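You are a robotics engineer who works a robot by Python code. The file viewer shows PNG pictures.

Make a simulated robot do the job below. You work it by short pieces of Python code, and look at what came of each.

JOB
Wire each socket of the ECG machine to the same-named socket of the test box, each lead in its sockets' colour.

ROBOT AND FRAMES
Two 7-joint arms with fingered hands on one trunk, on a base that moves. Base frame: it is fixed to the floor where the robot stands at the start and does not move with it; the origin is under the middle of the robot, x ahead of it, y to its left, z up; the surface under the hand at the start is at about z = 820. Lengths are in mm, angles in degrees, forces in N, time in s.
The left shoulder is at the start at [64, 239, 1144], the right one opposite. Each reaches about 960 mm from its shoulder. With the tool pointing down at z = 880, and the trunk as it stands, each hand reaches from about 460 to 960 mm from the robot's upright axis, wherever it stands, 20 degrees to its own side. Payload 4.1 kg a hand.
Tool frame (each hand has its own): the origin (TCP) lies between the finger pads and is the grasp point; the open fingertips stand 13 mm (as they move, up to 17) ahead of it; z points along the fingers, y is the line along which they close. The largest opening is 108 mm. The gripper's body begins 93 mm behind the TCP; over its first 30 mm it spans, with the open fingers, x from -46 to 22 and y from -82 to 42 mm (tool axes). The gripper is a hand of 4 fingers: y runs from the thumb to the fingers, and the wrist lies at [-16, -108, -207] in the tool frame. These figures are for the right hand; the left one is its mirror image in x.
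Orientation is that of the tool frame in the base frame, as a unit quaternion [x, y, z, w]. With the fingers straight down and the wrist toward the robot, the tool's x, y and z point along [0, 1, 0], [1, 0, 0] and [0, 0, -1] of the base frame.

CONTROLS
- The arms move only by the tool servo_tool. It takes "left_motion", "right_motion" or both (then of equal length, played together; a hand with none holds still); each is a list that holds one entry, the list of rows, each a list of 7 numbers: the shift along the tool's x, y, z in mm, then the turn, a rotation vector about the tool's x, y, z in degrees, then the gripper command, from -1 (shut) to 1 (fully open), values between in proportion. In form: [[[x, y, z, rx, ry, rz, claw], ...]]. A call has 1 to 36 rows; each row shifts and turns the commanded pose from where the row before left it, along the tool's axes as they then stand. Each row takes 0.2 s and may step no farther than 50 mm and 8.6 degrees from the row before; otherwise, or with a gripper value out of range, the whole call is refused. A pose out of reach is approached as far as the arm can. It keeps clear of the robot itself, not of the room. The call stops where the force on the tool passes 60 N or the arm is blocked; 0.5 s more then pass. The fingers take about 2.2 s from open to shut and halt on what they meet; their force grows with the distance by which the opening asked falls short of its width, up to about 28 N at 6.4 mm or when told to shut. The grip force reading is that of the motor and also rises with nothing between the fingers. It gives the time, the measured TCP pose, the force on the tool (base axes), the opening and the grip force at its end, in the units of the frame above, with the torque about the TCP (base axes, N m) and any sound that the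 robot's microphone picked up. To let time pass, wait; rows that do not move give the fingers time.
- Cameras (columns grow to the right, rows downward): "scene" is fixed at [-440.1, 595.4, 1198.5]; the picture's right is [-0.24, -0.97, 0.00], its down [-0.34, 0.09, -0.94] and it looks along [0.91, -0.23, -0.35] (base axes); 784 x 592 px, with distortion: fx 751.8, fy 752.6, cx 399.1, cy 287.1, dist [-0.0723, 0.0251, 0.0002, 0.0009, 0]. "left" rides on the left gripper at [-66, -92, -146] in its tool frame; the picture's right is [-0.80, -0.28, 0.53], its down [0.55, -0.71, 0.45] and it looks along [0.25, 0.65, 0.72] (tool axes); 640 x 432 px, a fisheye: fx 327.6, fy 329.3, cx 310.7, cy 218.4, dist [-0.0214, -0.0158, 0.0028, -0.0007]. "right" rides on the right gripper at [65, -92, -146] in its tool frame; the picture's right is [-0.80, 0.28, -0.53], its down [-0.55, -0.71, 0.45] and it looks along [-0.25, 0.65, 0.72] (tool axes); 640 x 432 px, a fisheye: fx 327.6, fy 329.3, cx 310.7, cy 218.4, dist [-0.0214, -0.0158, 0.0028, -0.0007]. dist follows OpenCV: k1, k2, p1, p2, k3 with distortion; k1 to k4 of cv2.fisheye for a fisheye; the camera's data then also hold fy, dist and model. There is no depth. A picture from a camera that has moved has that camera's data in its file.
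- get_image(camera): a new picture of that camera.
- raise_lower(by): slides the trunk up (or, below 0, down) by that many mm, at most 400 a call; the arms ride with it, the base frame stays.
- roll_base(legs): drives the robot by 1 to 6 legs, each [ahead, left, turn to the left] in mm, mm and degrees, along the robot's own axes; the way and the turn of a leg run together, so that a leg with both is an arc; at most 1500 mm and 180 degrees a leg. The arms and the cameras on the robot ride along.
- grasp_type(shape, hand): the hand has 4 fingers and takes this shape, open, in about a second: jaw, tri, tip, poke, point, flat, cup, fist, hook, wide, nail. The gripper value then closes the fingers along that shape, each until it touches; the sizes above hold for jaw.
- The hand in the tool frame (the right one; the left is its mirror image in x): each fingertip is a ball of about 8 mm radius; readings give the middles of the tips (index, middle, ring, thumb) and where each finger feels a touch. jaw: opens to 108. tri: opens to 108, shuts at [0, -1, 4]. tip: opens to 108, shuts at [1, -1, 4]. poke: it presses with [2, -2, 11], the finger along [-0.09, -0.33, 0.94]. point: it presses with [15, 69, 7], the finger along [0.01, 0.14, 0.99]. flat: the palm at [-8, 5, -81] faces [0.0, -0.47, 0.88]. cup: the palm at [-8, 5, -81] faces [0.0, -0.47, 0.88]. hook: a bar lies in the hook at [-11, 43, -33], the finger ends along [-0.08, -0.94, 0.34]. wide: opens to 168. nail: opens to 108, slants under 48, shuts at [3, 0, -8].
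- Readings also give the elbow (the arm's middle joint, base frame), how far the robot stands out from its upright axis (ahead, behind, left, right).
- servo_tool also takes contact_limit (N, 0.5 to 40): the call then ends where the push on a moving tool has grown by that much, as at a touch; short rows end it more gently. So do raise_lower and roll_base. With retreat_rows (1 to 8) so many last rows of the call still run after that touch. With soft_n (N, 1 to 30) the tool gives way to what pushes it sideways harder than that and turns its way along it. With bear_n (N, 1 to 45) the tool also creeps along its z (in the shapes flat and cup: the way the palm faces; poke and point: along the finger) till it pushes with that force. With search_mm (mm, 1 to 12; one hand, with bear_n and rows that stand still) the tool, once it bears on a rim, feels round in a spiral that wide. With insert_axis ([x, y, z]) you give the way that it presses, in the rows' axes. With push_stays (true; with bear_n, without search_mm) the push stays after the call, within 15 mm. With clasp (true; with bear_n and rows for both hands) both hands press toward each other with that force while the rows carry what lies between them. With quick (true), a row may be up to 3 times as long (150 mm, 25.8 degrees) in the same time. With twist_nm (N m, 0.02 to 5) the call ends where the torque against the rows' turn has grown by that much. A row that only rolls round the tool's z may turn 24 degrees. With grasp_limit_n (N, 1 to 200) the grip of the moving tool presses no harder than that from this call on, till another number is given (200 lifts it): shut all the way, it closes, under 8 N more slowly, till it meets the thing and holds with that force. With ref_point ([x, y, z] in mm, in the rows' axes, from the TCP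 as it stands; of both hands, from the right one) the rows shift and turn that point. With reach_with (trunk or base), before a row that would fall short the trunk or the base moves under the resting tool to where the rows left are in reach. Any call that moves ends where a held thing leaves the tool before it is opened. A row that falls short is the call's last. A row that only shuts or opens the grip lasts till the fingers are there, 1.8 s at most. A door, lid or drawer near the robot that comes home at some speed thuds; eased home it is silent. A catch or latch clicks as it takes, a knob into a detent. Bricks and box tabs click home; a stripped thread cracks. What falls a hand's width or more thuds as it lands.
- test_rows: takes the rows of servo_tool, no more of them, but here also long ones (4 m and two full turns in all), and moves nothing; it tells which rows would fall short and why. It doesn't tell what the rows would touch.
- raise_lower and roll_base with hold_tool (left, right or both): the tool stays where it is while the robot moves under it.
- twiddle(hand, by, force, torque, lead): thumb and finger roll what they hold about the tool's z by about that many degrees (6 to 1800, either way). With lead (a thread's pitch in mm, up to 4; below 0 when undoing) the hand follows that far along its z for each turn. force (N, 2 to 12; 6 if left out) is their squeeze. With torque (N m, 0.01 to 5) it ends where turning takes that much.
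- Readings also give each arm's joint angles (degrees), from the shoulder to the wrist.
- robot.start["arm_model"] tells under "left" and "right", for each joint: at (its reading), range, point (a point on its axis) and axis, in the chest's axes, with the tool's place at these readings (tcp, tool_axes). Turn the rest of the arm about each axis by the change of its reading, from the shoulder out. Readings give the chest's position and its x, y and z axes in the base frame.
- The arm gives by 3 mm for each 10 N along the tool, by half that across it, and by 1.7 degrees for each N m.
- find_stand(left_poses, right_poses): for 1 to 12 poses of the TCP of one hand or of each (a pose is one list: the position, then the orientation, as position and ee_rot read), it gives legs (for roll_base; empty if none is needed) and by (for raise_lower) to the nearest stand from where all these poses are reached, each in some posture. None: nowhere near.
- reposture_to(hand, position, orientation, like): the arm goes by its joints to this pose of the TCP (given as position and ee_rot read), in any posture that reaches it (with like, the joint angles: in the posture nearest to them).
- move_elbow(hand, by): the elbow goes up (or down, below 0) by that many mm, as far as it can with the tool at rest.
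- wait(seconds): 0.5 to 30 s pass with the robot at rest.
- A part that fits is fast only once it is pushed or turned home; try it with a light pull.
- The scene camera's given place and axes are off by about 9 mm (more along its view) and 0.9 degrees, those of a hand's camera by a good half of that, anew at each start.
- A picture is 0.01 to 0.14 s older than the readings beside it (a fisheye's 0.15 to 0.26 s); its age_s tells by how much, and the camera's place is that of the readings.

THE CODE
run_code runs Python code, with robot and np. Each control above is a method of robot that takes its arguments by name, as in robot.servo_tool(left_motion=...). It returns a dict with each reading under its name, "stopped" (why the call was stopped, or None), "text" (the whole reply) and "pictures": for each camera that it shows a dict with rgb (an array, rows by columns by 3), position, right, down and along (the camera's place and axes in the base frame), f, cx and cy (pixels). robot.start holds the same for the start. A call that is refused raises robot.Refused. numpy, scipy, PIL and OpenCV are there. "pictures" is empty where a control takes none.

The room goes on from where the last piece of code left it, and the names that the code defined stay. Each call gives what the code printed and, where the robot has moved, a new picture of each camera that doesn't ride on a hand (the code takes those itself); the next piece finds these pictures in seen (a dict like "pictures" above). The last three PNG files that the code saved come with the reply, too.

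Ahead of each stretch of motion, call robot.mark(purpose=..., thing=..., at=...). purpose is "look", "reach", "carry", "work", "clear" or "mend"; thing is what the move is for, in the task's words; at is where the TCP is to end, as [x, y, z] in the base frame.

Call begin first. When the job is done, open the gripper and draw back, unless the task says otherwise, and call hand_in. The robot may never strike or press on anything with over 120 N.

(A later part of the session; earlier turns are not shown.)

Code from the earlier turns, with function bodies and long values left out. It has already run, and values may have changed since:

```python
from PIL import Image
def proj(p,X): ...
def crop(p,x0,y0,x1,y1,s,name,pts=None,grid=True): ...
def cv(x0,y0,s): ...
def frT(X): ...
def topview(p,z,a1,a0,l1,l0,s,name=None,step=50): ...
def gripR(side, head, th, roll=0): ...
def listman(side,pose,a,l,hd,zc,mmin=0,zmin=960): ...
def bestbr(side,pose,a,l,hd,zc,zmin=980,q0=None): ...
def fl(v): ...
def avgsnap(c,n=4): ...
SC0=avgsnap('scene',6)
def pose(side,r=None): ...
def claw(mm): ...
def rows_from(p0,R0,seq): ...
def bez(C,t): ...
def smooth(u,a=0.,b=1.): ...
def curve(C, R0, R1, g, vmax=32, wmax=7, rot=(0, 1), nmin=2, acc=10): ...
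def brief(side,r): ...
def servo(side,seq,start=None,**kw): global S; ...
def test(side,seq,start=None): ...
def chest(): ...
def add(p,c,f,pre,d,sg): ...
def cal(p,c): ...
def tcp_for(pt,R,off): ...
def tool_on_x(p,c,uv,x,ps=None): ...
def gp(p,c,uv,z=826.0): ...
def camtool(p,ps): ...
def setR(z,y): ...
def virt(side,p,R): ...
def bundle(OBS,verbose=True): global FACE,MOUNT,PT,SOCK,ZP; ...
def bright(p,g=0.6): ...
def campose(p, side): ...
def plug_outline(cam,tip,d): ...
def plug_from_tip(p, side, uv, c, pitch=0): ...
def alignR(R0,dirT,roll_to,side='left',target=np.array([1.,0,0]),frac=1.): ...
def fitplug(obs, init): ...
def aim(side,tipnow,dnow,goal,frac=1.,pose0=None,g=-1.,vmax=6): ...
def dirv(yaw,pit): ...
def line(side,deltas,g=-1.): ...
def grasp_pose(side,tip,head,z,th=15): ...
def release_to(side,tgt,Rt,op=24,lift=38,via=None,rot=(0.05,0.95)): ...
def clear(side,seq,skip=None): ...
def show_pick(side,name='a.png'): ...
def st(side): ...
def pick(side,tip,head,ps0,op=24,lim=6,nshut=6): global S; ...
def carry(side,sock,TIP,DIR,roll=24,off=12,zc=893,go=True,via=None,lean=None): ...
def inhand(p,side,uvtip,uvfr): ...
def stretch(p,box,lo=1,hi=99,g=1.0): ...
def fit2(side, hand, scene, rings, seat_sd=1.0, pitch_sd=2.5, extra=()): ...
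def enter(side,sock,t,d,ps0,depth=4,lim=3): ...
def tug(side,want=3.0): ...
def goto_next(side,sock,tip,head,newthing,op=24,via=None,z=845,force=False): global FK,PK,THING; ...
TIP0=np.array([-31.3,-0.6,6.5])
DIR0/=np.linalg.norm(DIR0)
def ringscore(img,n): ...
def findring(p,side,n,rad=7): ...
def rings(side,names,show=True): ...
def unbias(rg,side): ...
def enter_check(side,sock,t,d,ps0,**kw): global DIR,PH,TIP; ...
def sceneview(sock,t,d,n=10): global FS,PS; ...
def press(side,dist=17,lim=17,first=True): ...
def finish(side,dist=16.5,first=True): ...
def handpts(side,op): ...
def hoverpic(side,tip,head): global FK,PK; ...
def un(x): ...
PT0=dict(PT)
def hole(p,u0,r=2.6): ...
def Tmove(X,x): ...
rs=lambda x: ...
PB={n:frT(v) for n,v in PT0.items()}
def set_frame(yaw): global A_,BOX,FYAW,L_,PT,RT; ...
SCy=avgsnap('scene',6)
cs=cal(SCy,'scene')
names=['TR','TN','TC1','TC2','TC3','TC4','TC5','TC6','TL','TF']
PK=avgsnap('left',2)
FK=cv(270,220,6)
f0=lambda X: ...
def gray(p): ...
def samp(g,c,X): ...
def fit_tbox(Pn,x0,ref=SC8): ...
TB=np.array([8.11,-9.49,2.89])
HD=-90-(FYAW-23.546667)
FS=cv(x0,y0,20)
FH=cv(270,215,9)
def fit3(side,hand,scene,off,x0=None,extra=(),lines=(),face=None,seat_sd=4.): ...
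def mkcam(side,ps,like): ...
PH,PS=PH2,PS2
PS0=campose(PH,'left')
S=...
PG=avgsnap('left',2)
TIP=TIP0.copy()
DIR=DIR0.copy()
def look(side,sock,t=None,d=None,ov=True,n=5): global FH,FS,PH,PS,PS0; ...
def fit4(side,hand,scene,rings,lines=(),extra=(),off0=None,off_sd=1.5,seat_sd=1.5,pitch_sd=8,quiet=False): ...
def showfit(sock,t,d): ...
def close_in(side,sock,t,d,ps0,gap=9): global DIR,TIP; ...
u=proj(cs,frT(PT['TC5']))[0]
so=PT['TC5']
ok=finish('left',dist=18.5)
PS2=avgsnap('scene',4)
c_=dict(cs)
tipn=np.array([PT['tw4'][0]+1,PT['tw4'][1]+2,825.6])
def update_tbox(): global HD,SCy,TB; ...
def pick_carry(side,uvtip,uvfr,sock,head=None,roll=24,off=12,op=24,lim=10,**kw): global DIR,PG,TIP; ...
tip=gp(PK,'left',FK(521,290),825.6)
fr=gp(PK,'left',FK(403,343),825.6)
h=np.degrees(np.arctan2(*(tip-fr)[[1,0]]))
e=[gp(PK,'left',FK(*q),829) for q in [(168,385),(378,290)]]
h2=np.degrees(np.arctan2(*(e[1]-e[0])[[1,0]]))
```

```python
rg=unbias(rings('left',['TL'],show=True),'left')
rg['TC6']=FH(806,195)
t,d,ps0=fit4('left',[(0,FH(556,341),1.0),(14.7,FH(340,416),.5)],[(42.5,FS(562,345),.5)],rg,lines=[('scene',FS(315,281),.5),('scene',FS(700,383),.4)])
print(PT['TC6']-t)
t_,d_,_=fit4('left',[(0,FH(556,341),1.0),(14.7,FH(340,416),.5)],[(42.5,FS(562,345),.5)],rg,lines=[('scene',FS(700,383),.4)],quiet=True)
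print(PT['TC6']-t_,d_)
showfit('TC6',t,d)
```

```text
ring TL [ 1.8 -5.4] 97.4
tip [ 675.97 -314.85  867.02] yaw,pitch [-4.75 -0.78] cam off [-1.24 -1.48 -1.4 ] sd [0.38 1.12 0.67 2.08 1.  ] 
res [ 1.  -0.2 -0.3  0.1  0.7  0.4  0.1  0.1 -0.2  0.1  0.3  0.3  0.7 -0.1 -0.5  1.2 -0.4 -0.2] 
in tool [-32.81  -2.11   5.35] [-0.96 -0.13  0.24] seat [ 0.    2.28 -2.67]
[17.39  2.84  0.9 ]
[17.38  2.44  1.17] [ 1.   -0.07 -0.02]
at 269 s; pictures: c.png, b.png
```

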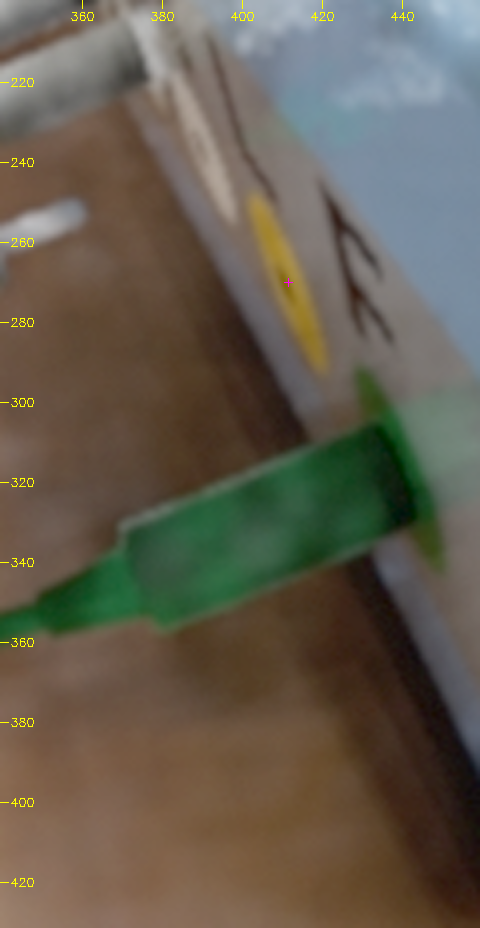

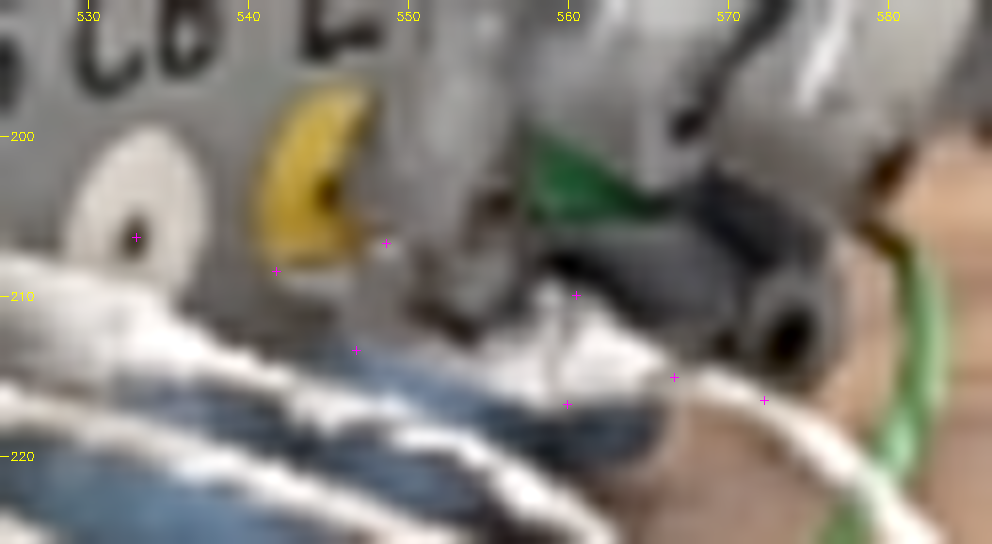

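```python
def enter2(side,sock,t,d,ps0,depth=4.2):
    enter_check(side,sock,t,d,ps0,depth=depth)
    PS2=avgsnap('scene',5);so=PT[sock];u=proj(cs,frT(so))[0]
    crop(bright(PS2,.7),u[0]-12,u[1]-14,u[0]+42,u[1]+18,17,'b.png',pts=proj(cs,frT([so,so-[38.3,0,6],so-[38.3,0,-6],so-[53,0,0]])))
t=PT['TC6']-np.array([17.4,2.6,1.0]);d=dirv(-4,-0.8)
enter2('left','TC6',t,d,ps0)
```

```text
t 271.5 stop None T [ 667.09 -311.44  866.2 ] F [-1.39 -0.32  0.9 ] gap 3.8 gf 5.5 q [  38.    6.   -5.   40.  -44. -106.  133.] elb [ 316. -349. 1056.] chest z 1339.8
   err [2.65 1.29 1.46] [-0.17 -0.21  0.05]
   tips [-3.2, 9.3, -7.5] [-1.6, -10.9, -9.0] touch [[1.5, 6.0, -2.0], None, None, [2.6, -4.5, -1.7]] []
at 271 s; pictures: scene, a.png, b.png
```

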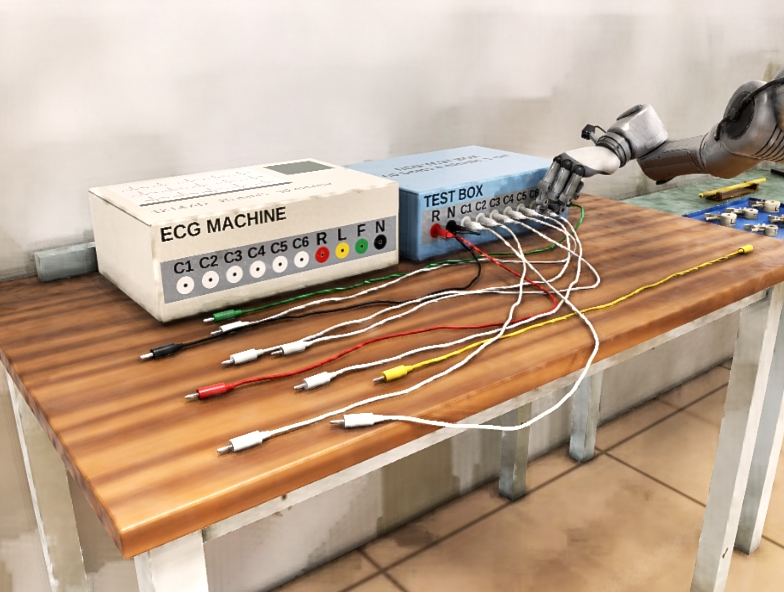

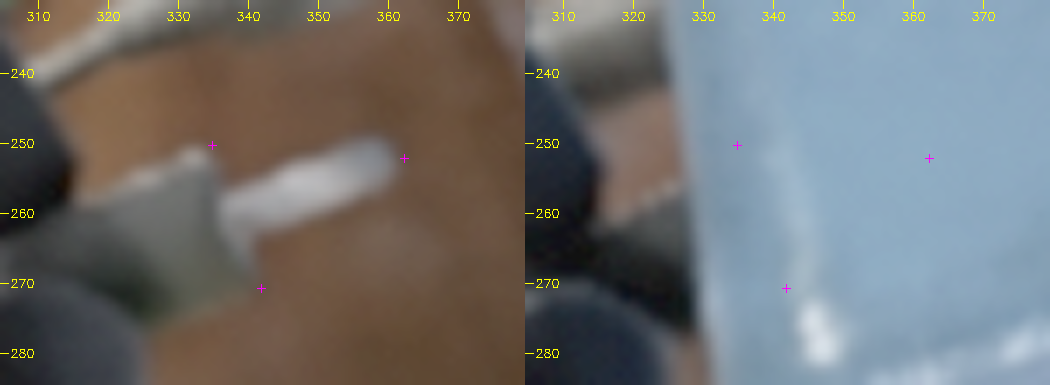

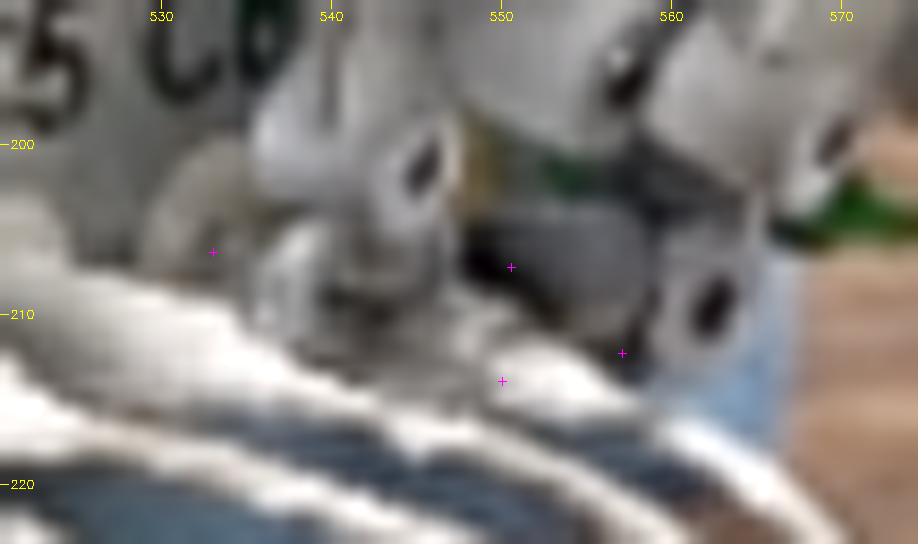

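```python
seq=line('left',[[a,0,0] for a in (1.2,2.4,3.6,4.8)])
servo('left',seq,contact_limit=2.5);st('left')
def socklook(side,sock,name='b.png',dep=9,s=17):
    global PS,FS,PH,PS0,FH
    PS=avgsnap('scene',5);so=PT[sock];u=proj(cs,frT(so))[0];x0=int(u[0])-12;y0=int(u[1])-14;r=42.5-dep
    crop(bright(PS,.7),x0,y0,x0+54,y0+32,s,name,pts=proj(cs,frT([so,so-[r,0,6],so-[r,0,-6],so-[r+15,0,0]])));FS=cv(x0,y0,s)
    PH=avgsnap(side,2);PS0=campose(PH,side);x0=265 if side=='left' else 260
    crop(bright(PH,.55),x0,225,x0+95,305,9,'a.png');FH=cv(x0,225,9)
socklook('left','TC6')
```

```text
t 272.8 stop None T [ 672.14 -311.15  866.8 ] F [-3.58  0.44  1.4 ] gap 4.7 gf 10.5 q [  39.    7.   -5.   39.  -44. -105.  133.] elb [ 317. -348. 1058.] chest z 1339.8
   err [0.25 0.28 0.6 ] [0. 0. 0.]
   tips [-3.2, 9.3, -7.5] [-1.6, -10.9, -9.0] touch [[-0.1, 5.8, -1.9], None, None, [1.5, -4.5, -1.8]] []
at 273 s; pictures: scene, b.png, a.png
```

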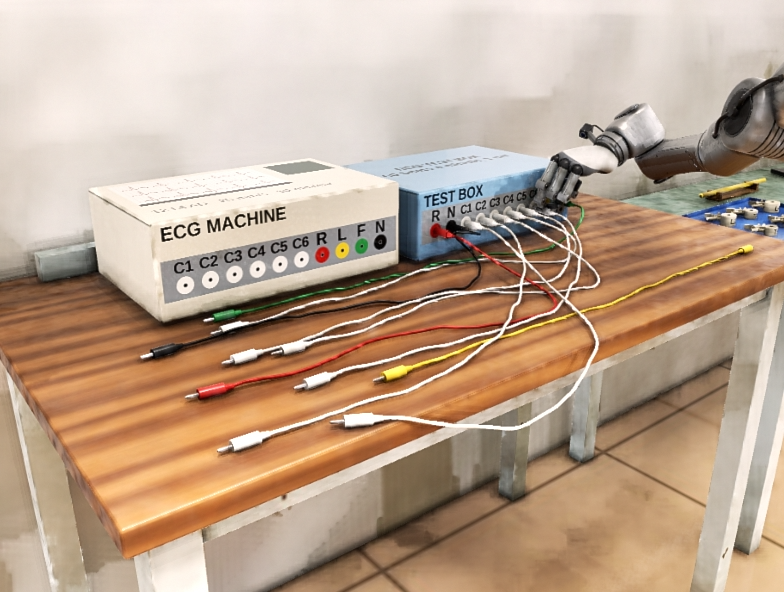

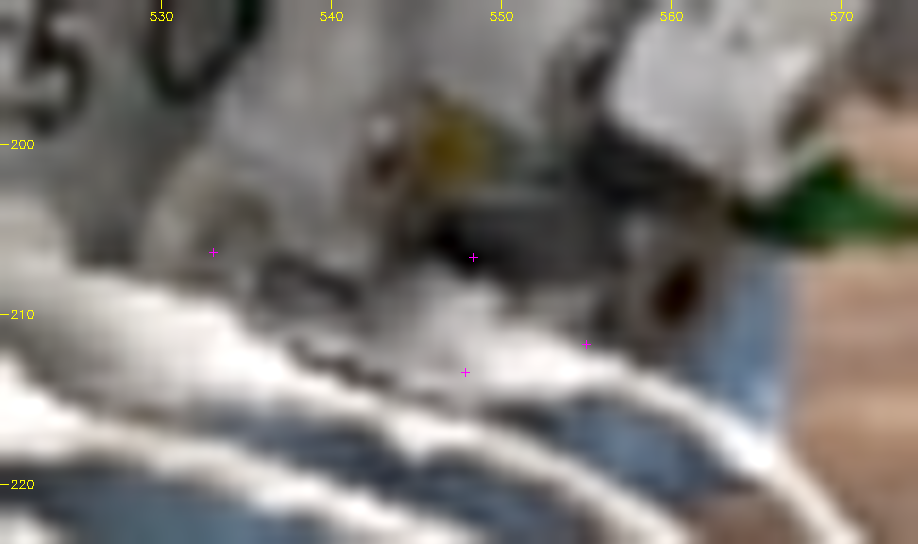

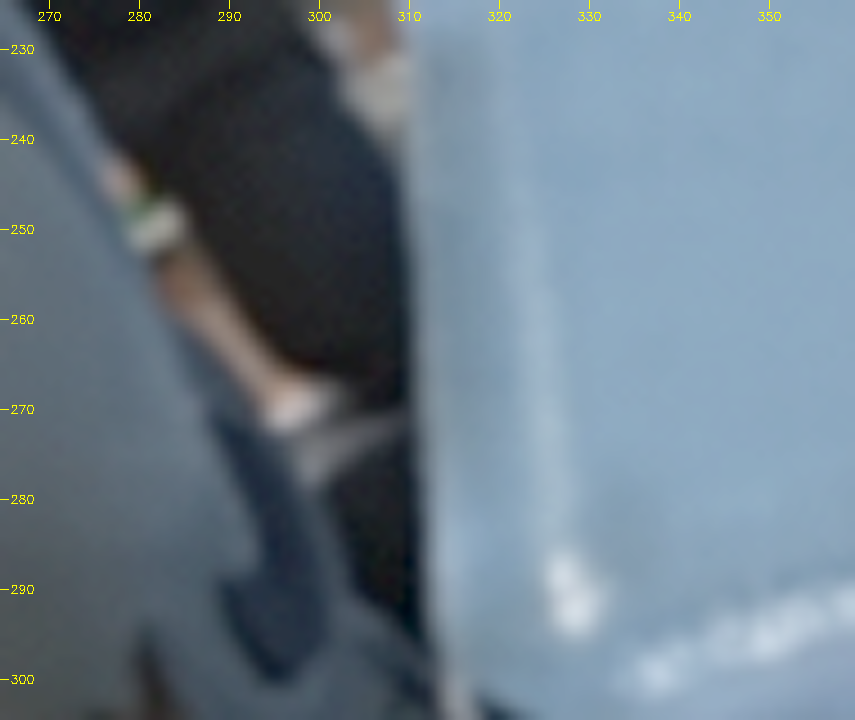

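```python
robot.mark(purpose="mend",thing="white lead's plug in socket C6, reseated in the pinch",at=fl(S['left_position']))
seq=line('left',[[-0.8,0,0]]*2,g=claw(18))
servo('left',seq);st('left')
socklook('left','TC6',dep=10)
```

```text
t 275.0 stop None T [ 672.99 -310.12  867.5 ] F [ 0.27 -0.36 -0.8 ] gap 18.3 gf 0.1 q [  38.    7.   -5.   39.  -44. -105.  133.] elb [ 322. -351. 1060.] chest z 1339.8
   err [1.65 1.03 0.7 ] [-0.09  0.13  0.02]
   tips [-1.3, 16.8, -7.2] [-0.3, -19.0, -9.5] touch None []
at 275 s; pictures: scene, b.png, a.png
```

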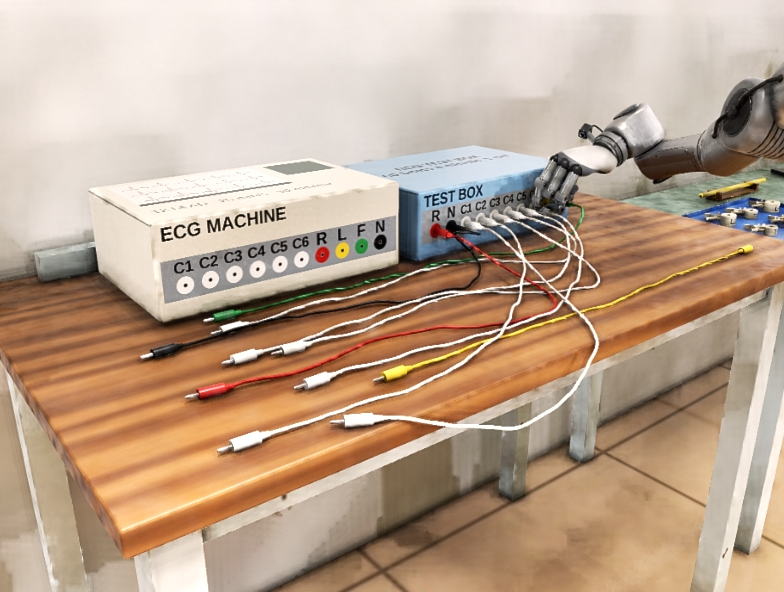

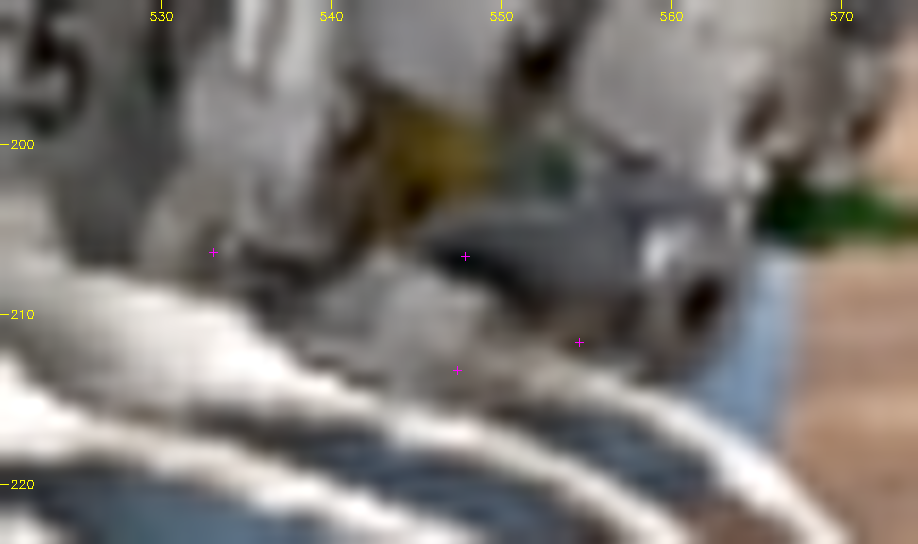

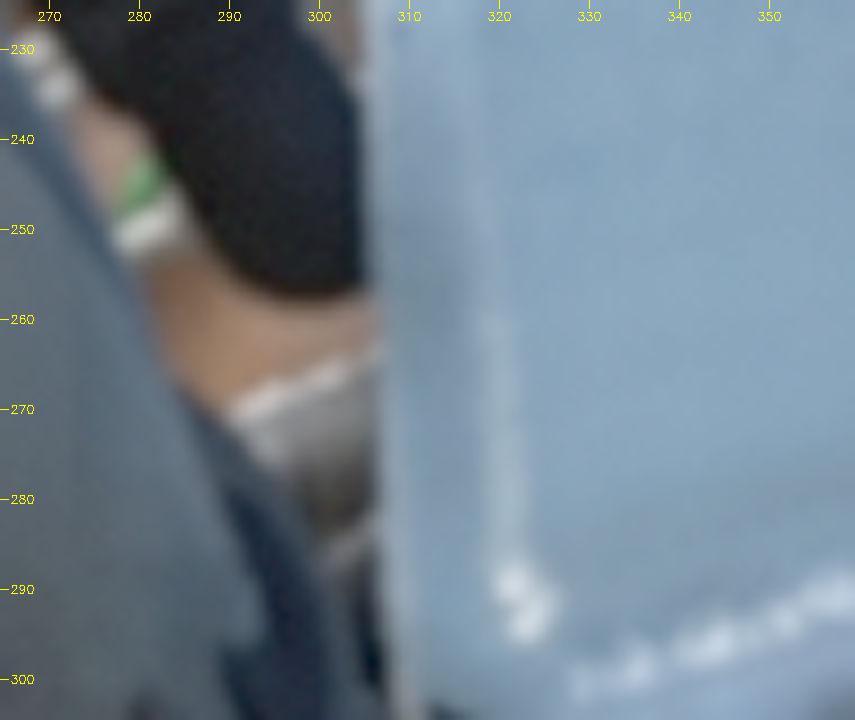

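```python
p0,R0=pose('left');v=R0[:,2].copy();v[0]=0;v=v/np.linalg.norm(v)*3.3
seq=[(p0+v*0.6,R0,claw(18)),(p0+v,R0,claw(18))]+[(p0+v,R0,-1.)]*2
servo('left',seq,grasp_limit_n=6);st('left')
socklook('left','TC6',dep=10)
```

```text
t 277.1 stop None T [ 672.09 -308.78  863.4 ] F [-0.49 -0.09 -0.3 ] gap 8.5 gf 5.8 q [  38.    7.   -5.   39.  -44. -105.  133.] elb [ 318. -347. 1061.] chest z 1339.8
   err [-0.9  -0.1  -1.13] [0. 0. 0.]
   tips [-3.3, 10.1, -8.4] [-2.5, -10.7, -9.1] touch [[-2.2, 6.3, -7.2], None, None, [-1.9, -5.2, -6.8]] []
at 277 s; pictures: scene, b.png, a.png
```

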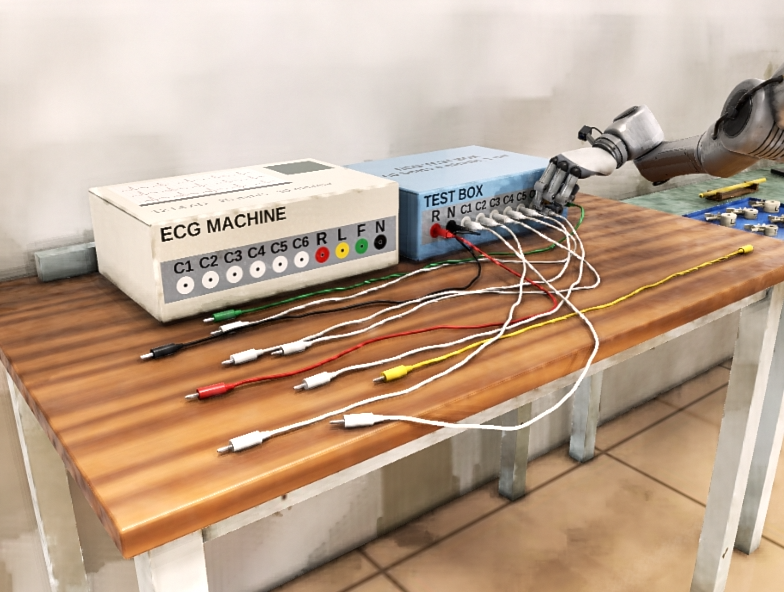

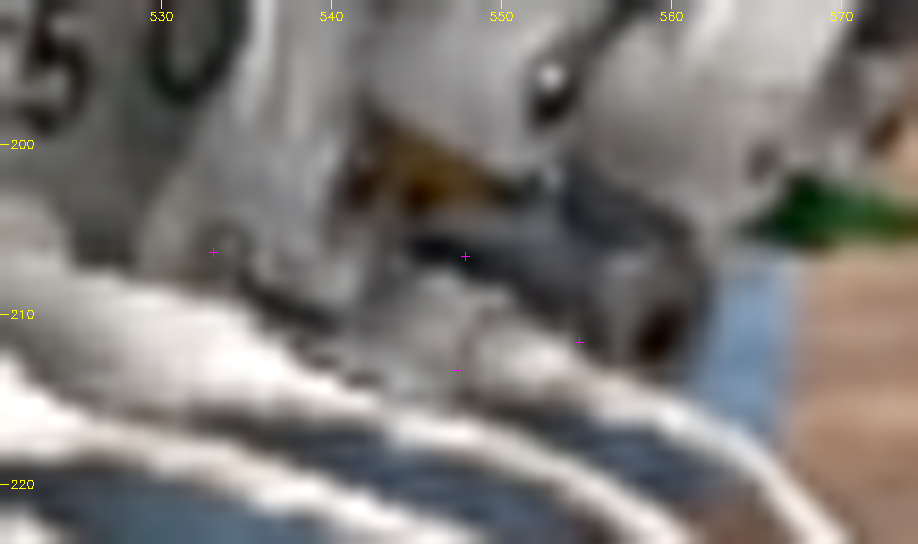

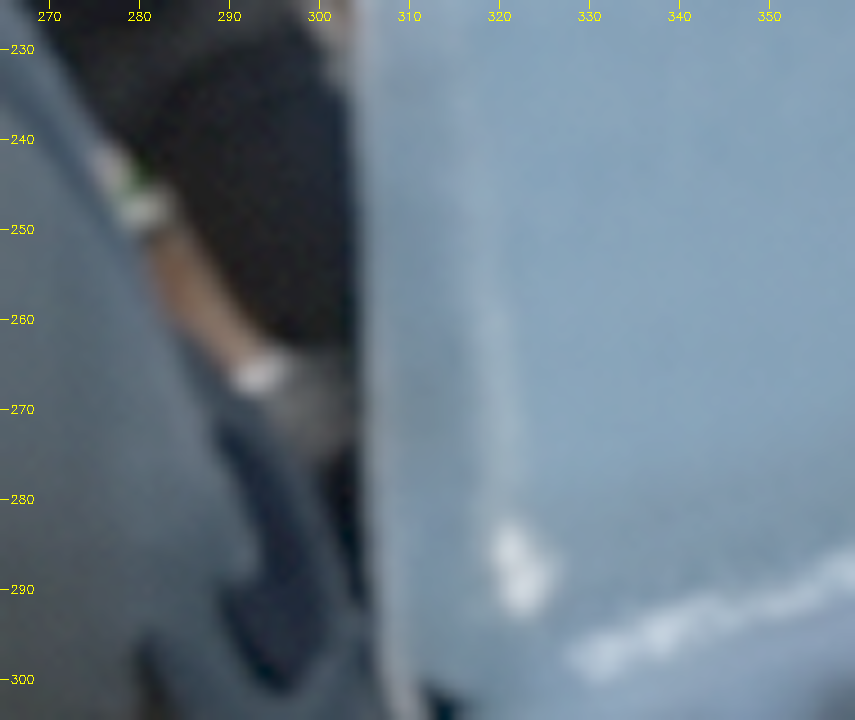

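```python
robot.mark(purpose="work",thing="white lead's plug into socket C6",at=fl(frT(pose('left')[0]+[7,0,2])))
seq=line('left',[[0.5,-0.3,0.9],[1,-0.7,1.9]]+[[a,-0.7,1.9] for a in np.linspace(1,13.5,7)[1:]]+[[13.5,-0.7,1.9]])
servo('left',seq,contact_limit=17,grasp_limit_n=20);st('left')
if 'snap' in S['text']:
    a=pose('left')[0][0];tug('left',want=4);print('moved',a-pose('left')[0][0])
socklook('left','TC6',dep=14.5)
```

```text
t 279.5 stop None T [ 681.04 -311.22  865.3 ] F [-9.4   1.31  1.1 ] gap 5.3 gf 20.0 q [  41.    7.   -5.   34.  -43. -103.  135.] elb [ 332. -357. 1069.] chest z 1338.7
   err [-4.55 -1.73  0.  ] [ 0.11 -0.11 -0.13]
   tips [-1.9, 10.5, -8.1] [-2.1, -9.5, -9.3] touch [[-2.1, 5.7, -6.7], None, None, [-0.7, -4.1, -5.4]] []
at 280 s; pictures: scene, b.png, a.png
```

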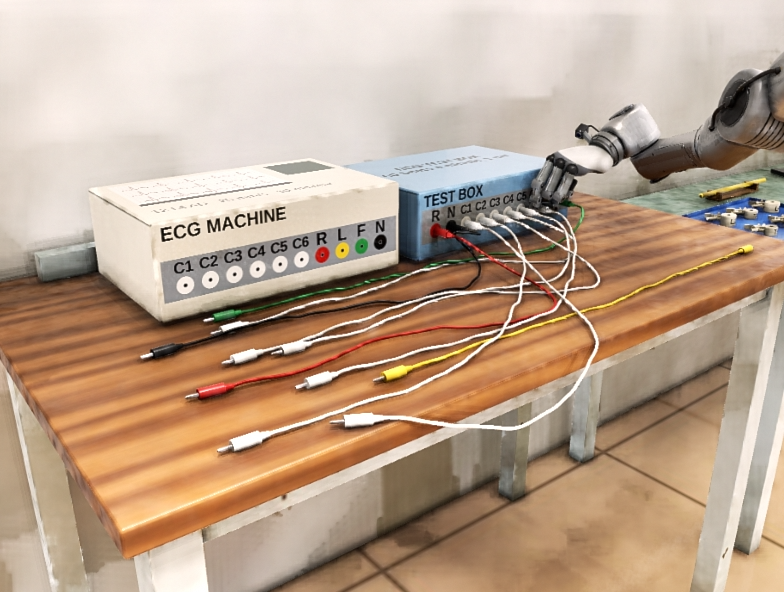

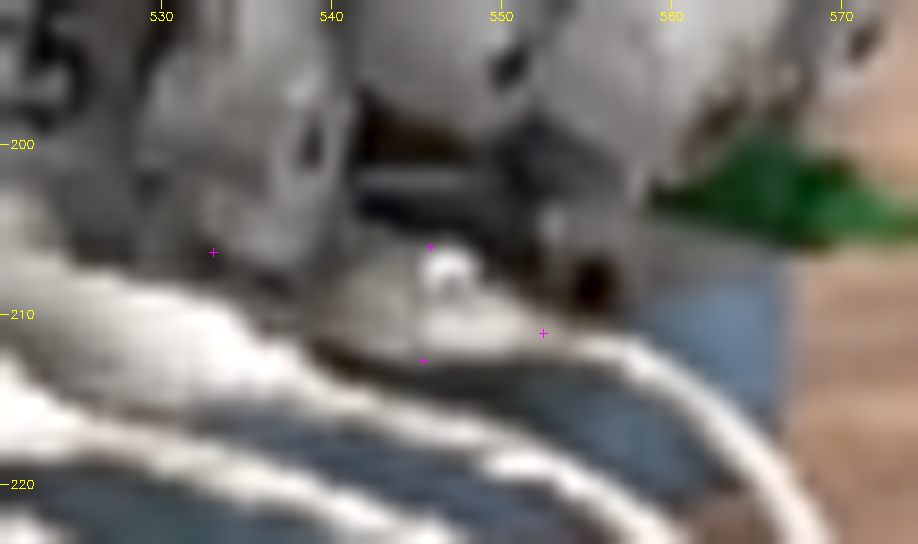

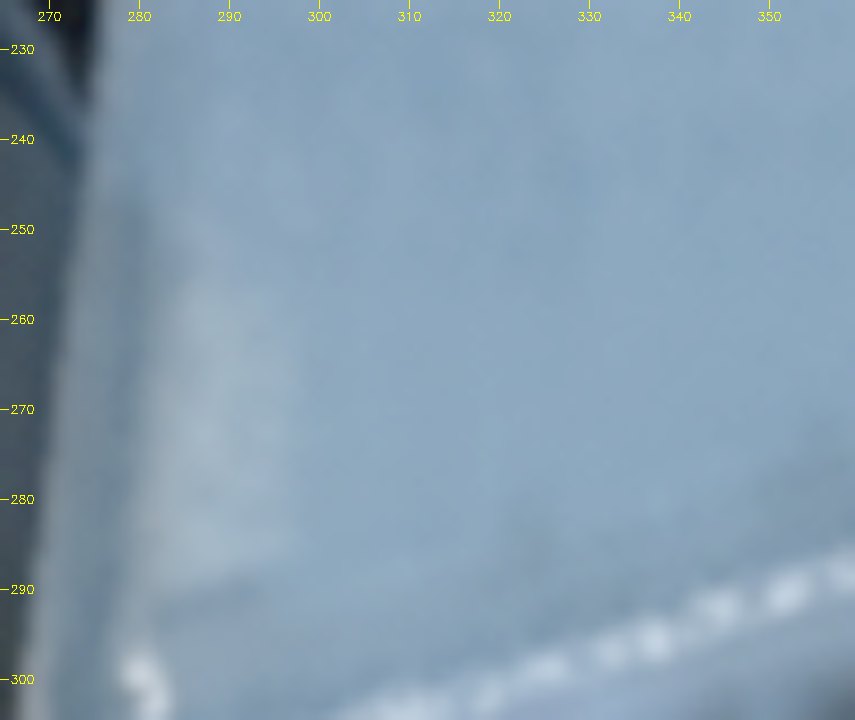

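```python
seq=line('left',[[0.9,0,0],[1.8,0,0],[2.7,0,0],[2.7,0,0]])
servo('left',seq,contact_limit=8,grasp_limit_n=20);st('left')
if 'snap' in S['text']:
    a=pose('left')[0][0];tug('left',want=4);print('moved',a-pose('left')[0][0])
socklook('left','TC6',dep=14.5)
```

```text
t 280.8 stop None T [ 682.65 -310.23  865.1 ] F [-12.56  -1.25   0.8 ] gap 5.3 gf 20.0 q [  41.    7.   -5.   33.  -43. -103.  135.] elb [ 331. -357. 1075.] chest z 1340.7
   err [-1.09  0.99 -0.2 ] [0.   0.09 0.13]
   tips [-1.9, 10.5, -8.1] [-2.1, -9.5, -9.3] touch [[-2.6, 5.8, -5.6], None, None, [-3.4, -4.9, -5.4]] ['heard: snap']
t 282.1 stop None T [ 681.12 -309.69  865.1 ] F [ 7.38 -1.09 -0.3 ] gap 5.0 gf 20.0 q [  40.    7.   -5.   36.  -44. -104.  134.] elb [ 326. -352. 1068.] chest z 1340.2
   err [5.53 0.53 0.  ] [-0.13 -0.05 -0.17]
   tips [-1.9, 10.5, -8.1] [-2.1, -9.5, -9.3] touch [[-1.1, 5.2, -5.0], None, None, [-3.6, -4.7, -3.5]] []
   mean [ 5.88 -0.76 -1.23]
moved 1.5222469408006418
at 282 s; pictures: scene, b.png, a.png
```

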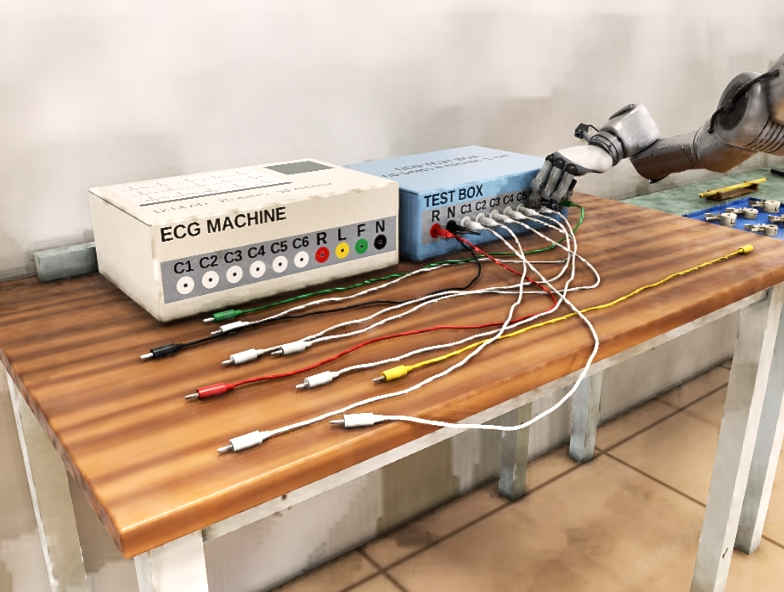

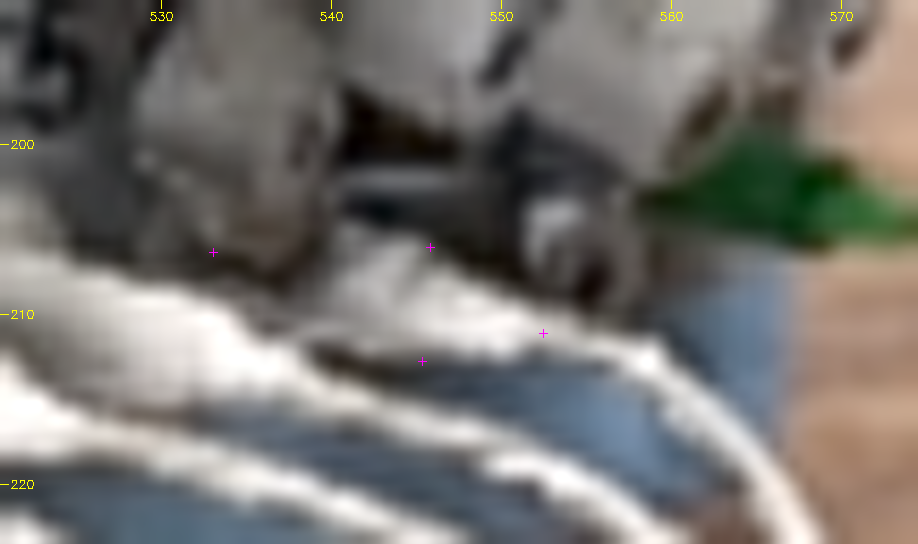

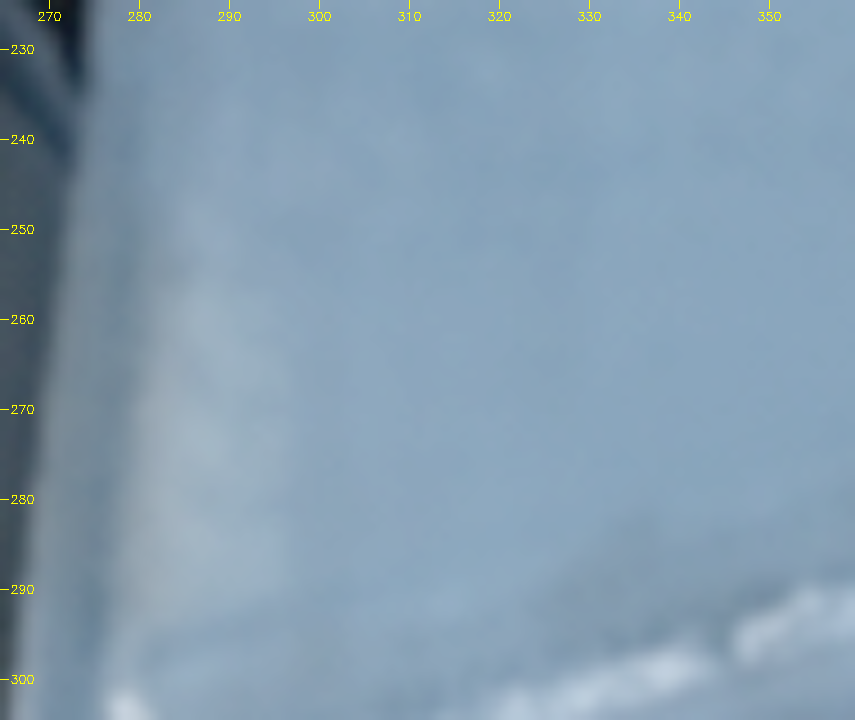

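```python
tipn=np.array([PT['ty'][0]+1,PT['ty'][1]+2,825.6])
r=goto_next('left','TC6',tipn,-92.5,"yellow lead's plug");print(r)
if r:update_tbox()
```

```text
25 {'box': (np.float64(-2.4), 'tIP1', 2), 'plug': (np.float64(7.2), 'itip', 0, 'TC5')} every row is in reach
False
at 282 s; pictures: scene
```

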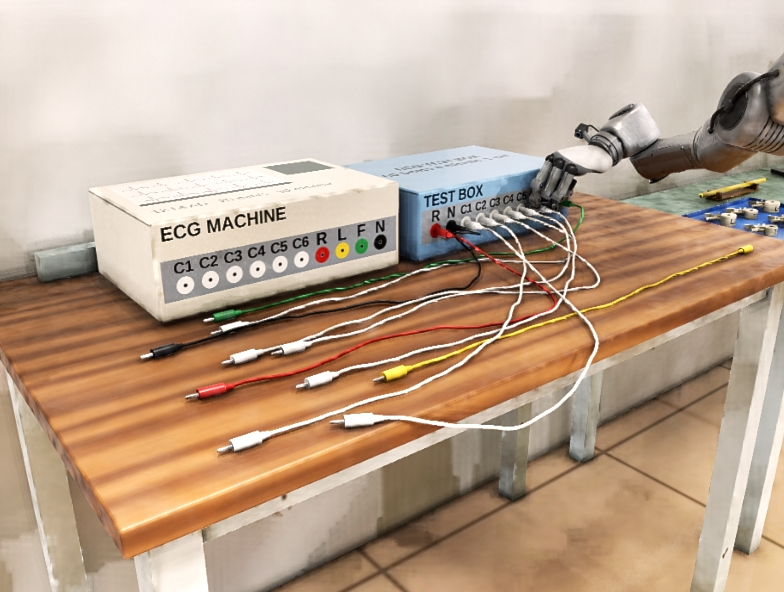

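```python
r=goto_next('left','TC6',tipn,-92.5,"yellow lead's plug",force=True);print(r)
if r:update_tbox()
```

```text
25 {'box': (np.float64(-2.4), 'tIP1', 2), 'plug': (np.float64(7.2), 'itip', 0, 'TC5')} every row is in reach
t 283.6 stop None T [ 676.23 -316.42  879.7 ] F [0.53 0.63 0.4 ] gap 24.8 gf 0.1 q [  40.    7.   -5.   39.  -44. -106.  132.] elb [ 329. -351. 1068.] chest z 1338.9
   err [-2.68 -0.83  2.37] [-0.02 -0.02  0.11]
t 288.6 stop None T [ 387.73 -498.38  845.2 ] F [-0.53 -1.08  0.3 ] gap 24.4 gf 0.0 q [ -6.  17. -38. 118. -19. -75.  71.] elb [  97. -151.  965.] chest z 1339.9
   err [-0.96 -2.88  0.2 ] [-0.02 -0.26  0.44]
True
[ 8.12 -9.49  2.9   0.93] 6.755377798631012 21.23632591393951 [0.06 0.06 0.02 0.01]
box change [ 0.02 -0.01  0.  ]
at 289 s; pictures: scene, a.png, b.png
```

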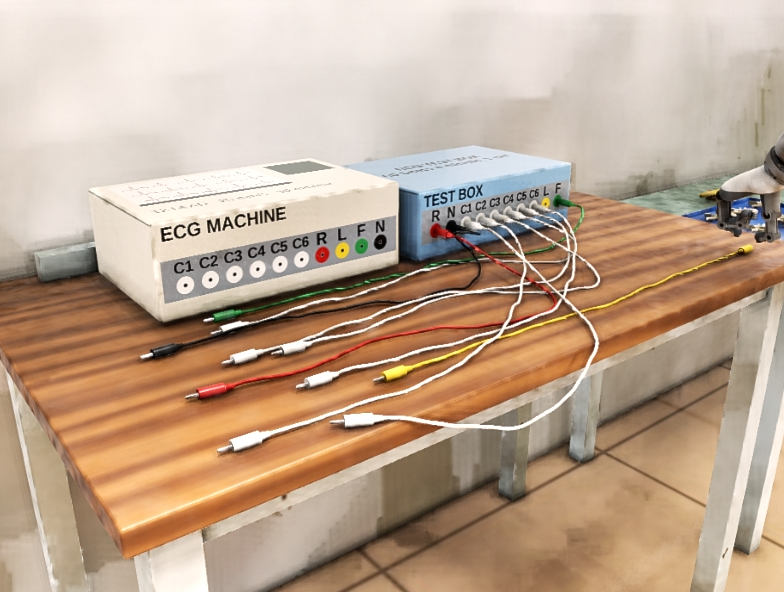

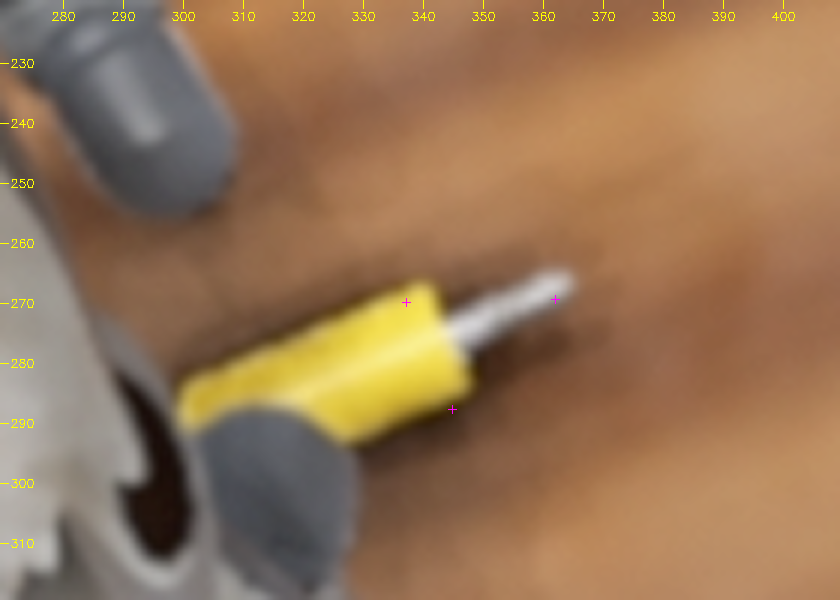

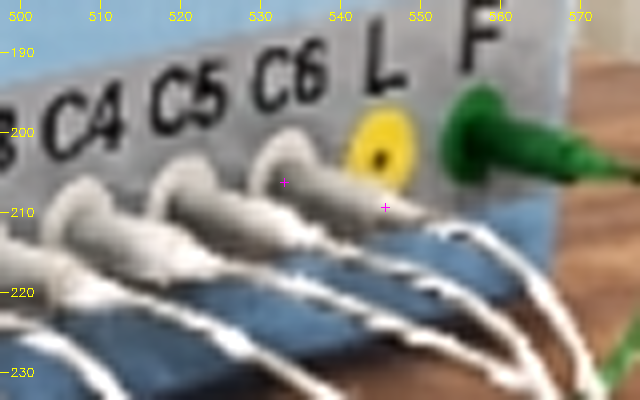

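```python
for roll in [-6,-3,0,3,6,10,15]:
    Ri=alignR(gripR('left',0,15),DIR0,roll,'left');p=tcp_for(PT['TL']+[14.7,0,0],Ri,TIP0)
    out=[]
    for g in (-1.,claw(16),claw(19)):
        w={}
        for n,c,r in handpts('left',(g+1)*54 if g>-1 else 8):
            x=p+Ri@c
            for s in ['TC6','TF']:
                q=PT[s].copy();q[0]=np.clip(x[0],q[0]-34,q[0]);dd=np.linalg.norm(x-q)-r-6
                if dd<w.get(s,(1e9,))[0]:w[s]=(round(float(dd),1),n)
        out.append(w)
    print(roll,out,clear('left',[(p,Ri,-1.)])['box'])
```

```text
-6 [{'TC6': (1.2, 'iDIP'), 'TF': (2.3, 'tIP2')}, {'TC6': (0.1, 'iDIP'), 'TF': (2.7, 'tIP2')}, {'TC6': (-0.0, 'iDIP'), 'TF': (3.1, 'tIP2')}] (np.float64(7.1), 'tIP1', 0)
-3 [{'TC6': (2.9, 'iDIP'), 'TF': (0.6, 'tIP2')}, {'TC6': (1.9, 'iDIP'), 'TF': (0.9, 'tIP2')}, {'TC6': (1.7, 'iDIP'), 'TF': (1.3, 'tIP2')}] (np.float64(7.1), 'tIP1', 0)
0 [{'TC6': (4.6, 'iDIP'), 'TF': (-1.2, 'tIP2')}, {'TC6': (3.7, 'iDIP'), 'TF': (-0.8, 'tIP2')}, {'TC6': (3.5, 'iDIP'), 'TF': (-0.3, 'tIP2')}] (np.float64(7.1), 'tIP1', 0)
3 [{'TC6': (6.2, 'iDIP'), 'TF': (-3.0, 'tIP2')}, {'TC6': (5.4, 'iDIP'), 'TF': (-2.5, 'tIP2')}, {'TC6': (5.3, 'itip'), 'TF': (-2.0, 'tIP2')}] (np.float64(7.1), 'tIP1', 0)
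6 [{'TC6': (7.9, 'iDIP'), 'TF': (-4.8, 'tIP2')}, {'TC6': (7.2, 'iDIP'), 'TF': (-4.1, 'tIP2')}, {'TC6': (6.0, 'itip'), 'TF': (-3.5, 'tIP2')}] (np.float64(7.1), 'tIP1', 0)
10 [{'TC6': (10.1, 'iDIP'), 'TF': (-7.1, 'tIP2')}, {'TC6': (8.3, 'itip'), 'TF': (-6.1, 'tIP2')}, {'TC6': (7.0, 'itip'), 'TF': (-5.3, 'tIP2')}] (np.float64(7.1), 'tIP1', 0)
15 [{'TC6': (12.7, 'itip'), 'TF': (-10.0, 'tIP2')}, {'TC6': (9.5, 'itip'), 'TF': (-8.0, 'tIP2')}, {'TC6': (8.4, 'itip'), 'TF': (-6.8, 'tIP2')}] (np.float64(7.1), 'tIP1', 0)
at 289 s; pictures: none, as the robot has not moved
```

```python
tip=gp(PK,'left',FK(574,277),825.6);fr=gp(PK,'left',FK(449,335),825.6);h=np.degrees(np.arctan2(*(tip-fr)[[1,0]]));print(h)
e=[gp(PK,'left',FK(*q),829) for q in [(182,384),(425,281)]];h2=np.degrees(np.arctan2(*(e[1]-e[0])[[1,0]]));print(h2)
pick_carry('left',FK(574,277),FK(449,335),'TL',head=(h+h2)/2,off=20,roll=-4,lim=6,via=[560,-362,900])
```

```text
-91.71672666270248
-93.14849679907444
[ 388.57 -531.05  825.6 ] [ 388.99 -516.97  825.6 ] -91.71672666270248
t 289.8 stop None T [ 389.45 -496.91  822.  ] F [ 0.72  0.09 -0.3 ] gap 24.4 gf 0.0 q [ -6.  17. -38. 114. -19. -71.  72.] elb [  95. -148.  967.] chest z 1339.9
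   err [-0.3   2.04  0.5 ] [-0.32  0.19 -0.01]
t 292.3 stop None T [ 390.7  -496.64  819.4 ] F [0.58 0.49 3.6 ] gap 9.5 gf 5.9 q [ -6.  17. -38. 114. -19. -71.  72.] elb [  92. -146.  969.] chest z 1339.9
   tips [-3.2, 11.7, -7.8] [-1.7, -10.1, -9.4] touch [[-1.8, 7.2, -6.1], None, None, [-1.1, -5.0, -7.4]] []
27 {'box': (np.float64(41.8), 'tIP1', 26), 'plug': (np.float64(9.8), 'tIP1', 26, 'TF')} every row is in reach
t 298.4 stop None T [ 641.92 -348.66  865.1 ] F [ 0.36  0.05 -0.3 ] gap 7.7 gf 2.9 q [  27.    8.   -3.   73.  -25. -107.  126.] elb [ 274. -301. 1016.] chest z 1337.3
   err [ 0.46 -1.45 -1.03] [-0.02 -0.   -0.08]
   tips [-3.2, 11.7, -7.8] [-2.0, -12.4, -9.6] touch [[-2.3, 5.5, -6.3], None, None, [-0.7, -4.7, -7.3]] []
predicted socket - tip [17.89  0.75  0.37] [ 1. -0. -0.]
at 298 s; pictures: scene, c.png, a.png, b.png
```

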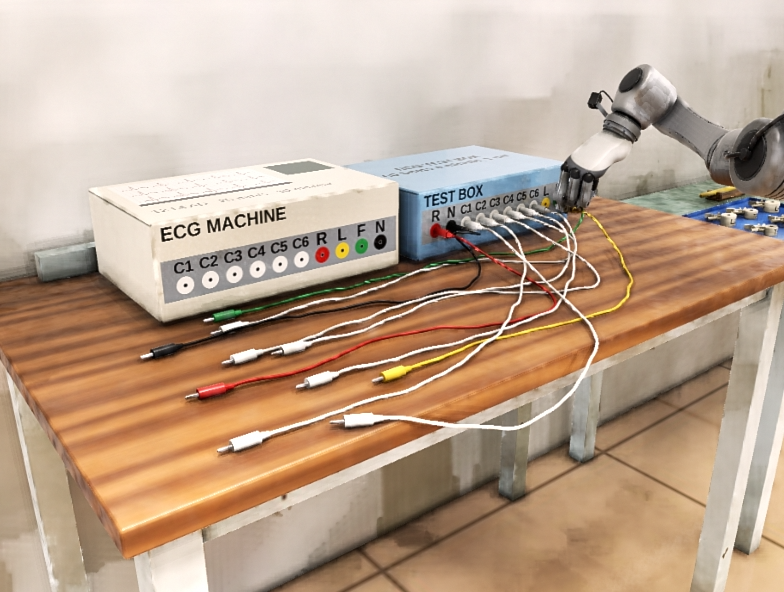

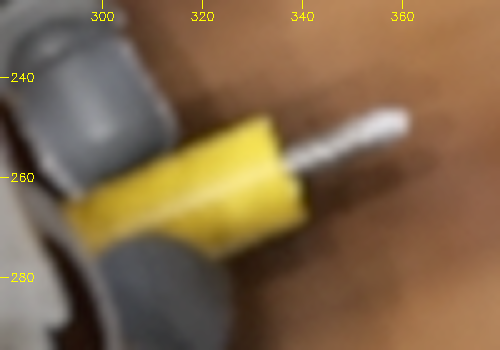

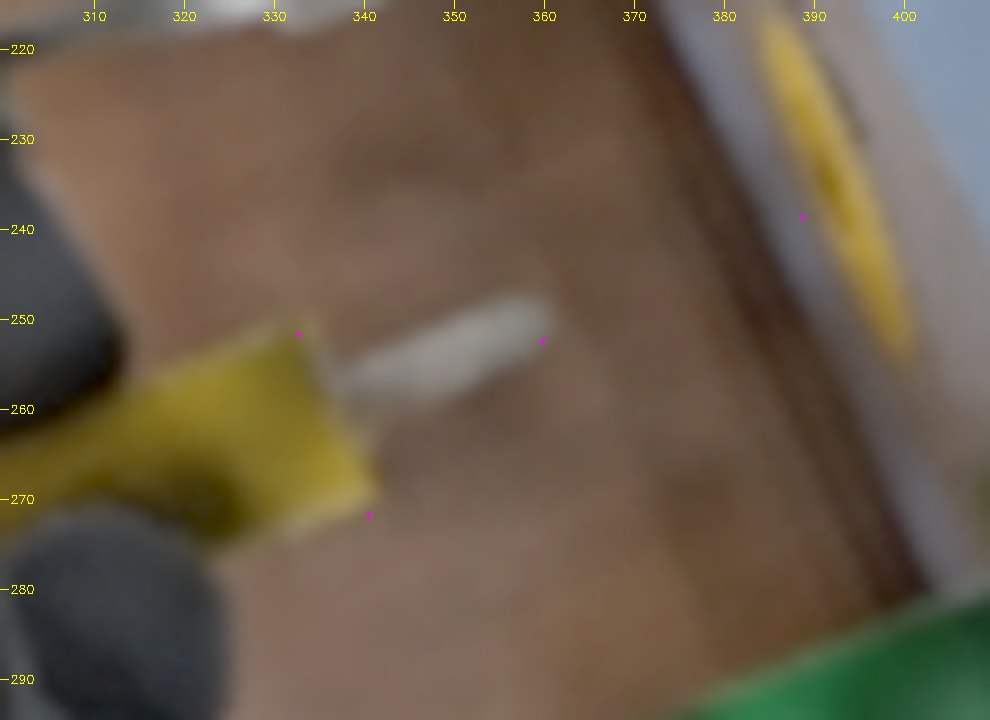

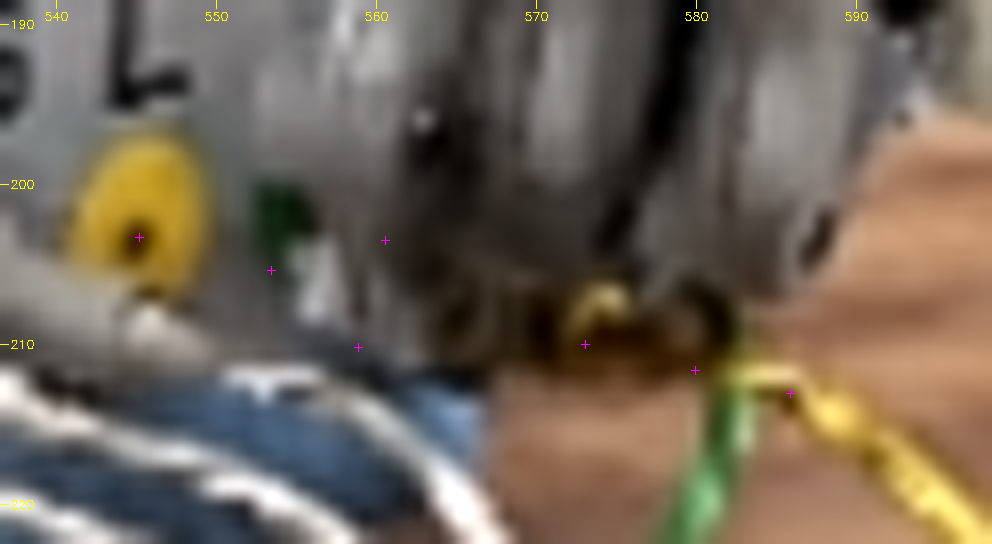

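```python
PS=avgsnap('scene',10)
x0,y0=548,197
a=crop(bright(PS,.5),x0,y0,x0+48,y0+24,20,None,pts=proj(cs,frT([PS0[0]+PS0[1]@(TIP-DIR*s) for s in (0,14.7,42.5,57.5,70)])))
r=PS['rgb'].astype(float);y=((r[...,0]+r[...,1])/2-r[...,2])/(r.sum(2)/3+20);y=np.clip(y*260,0,255).astype(np.uint8)
b=crop(np.dstack([y]*3),x0,y0,x0+48,y0+24,20,None);Image.fromarray(np.vstack([a,b])).save('b.png');FS=cv(x0,y0,20)
crop(bright(PH,.55),250,150,470,400,4,'a.png')
PRy=avgsnap('right',4);crop(bright(PRy,.7),0,170,90,260,8,'c.png')
```

```text
at 298 s; pictures: b.png, a.png, c.png
```

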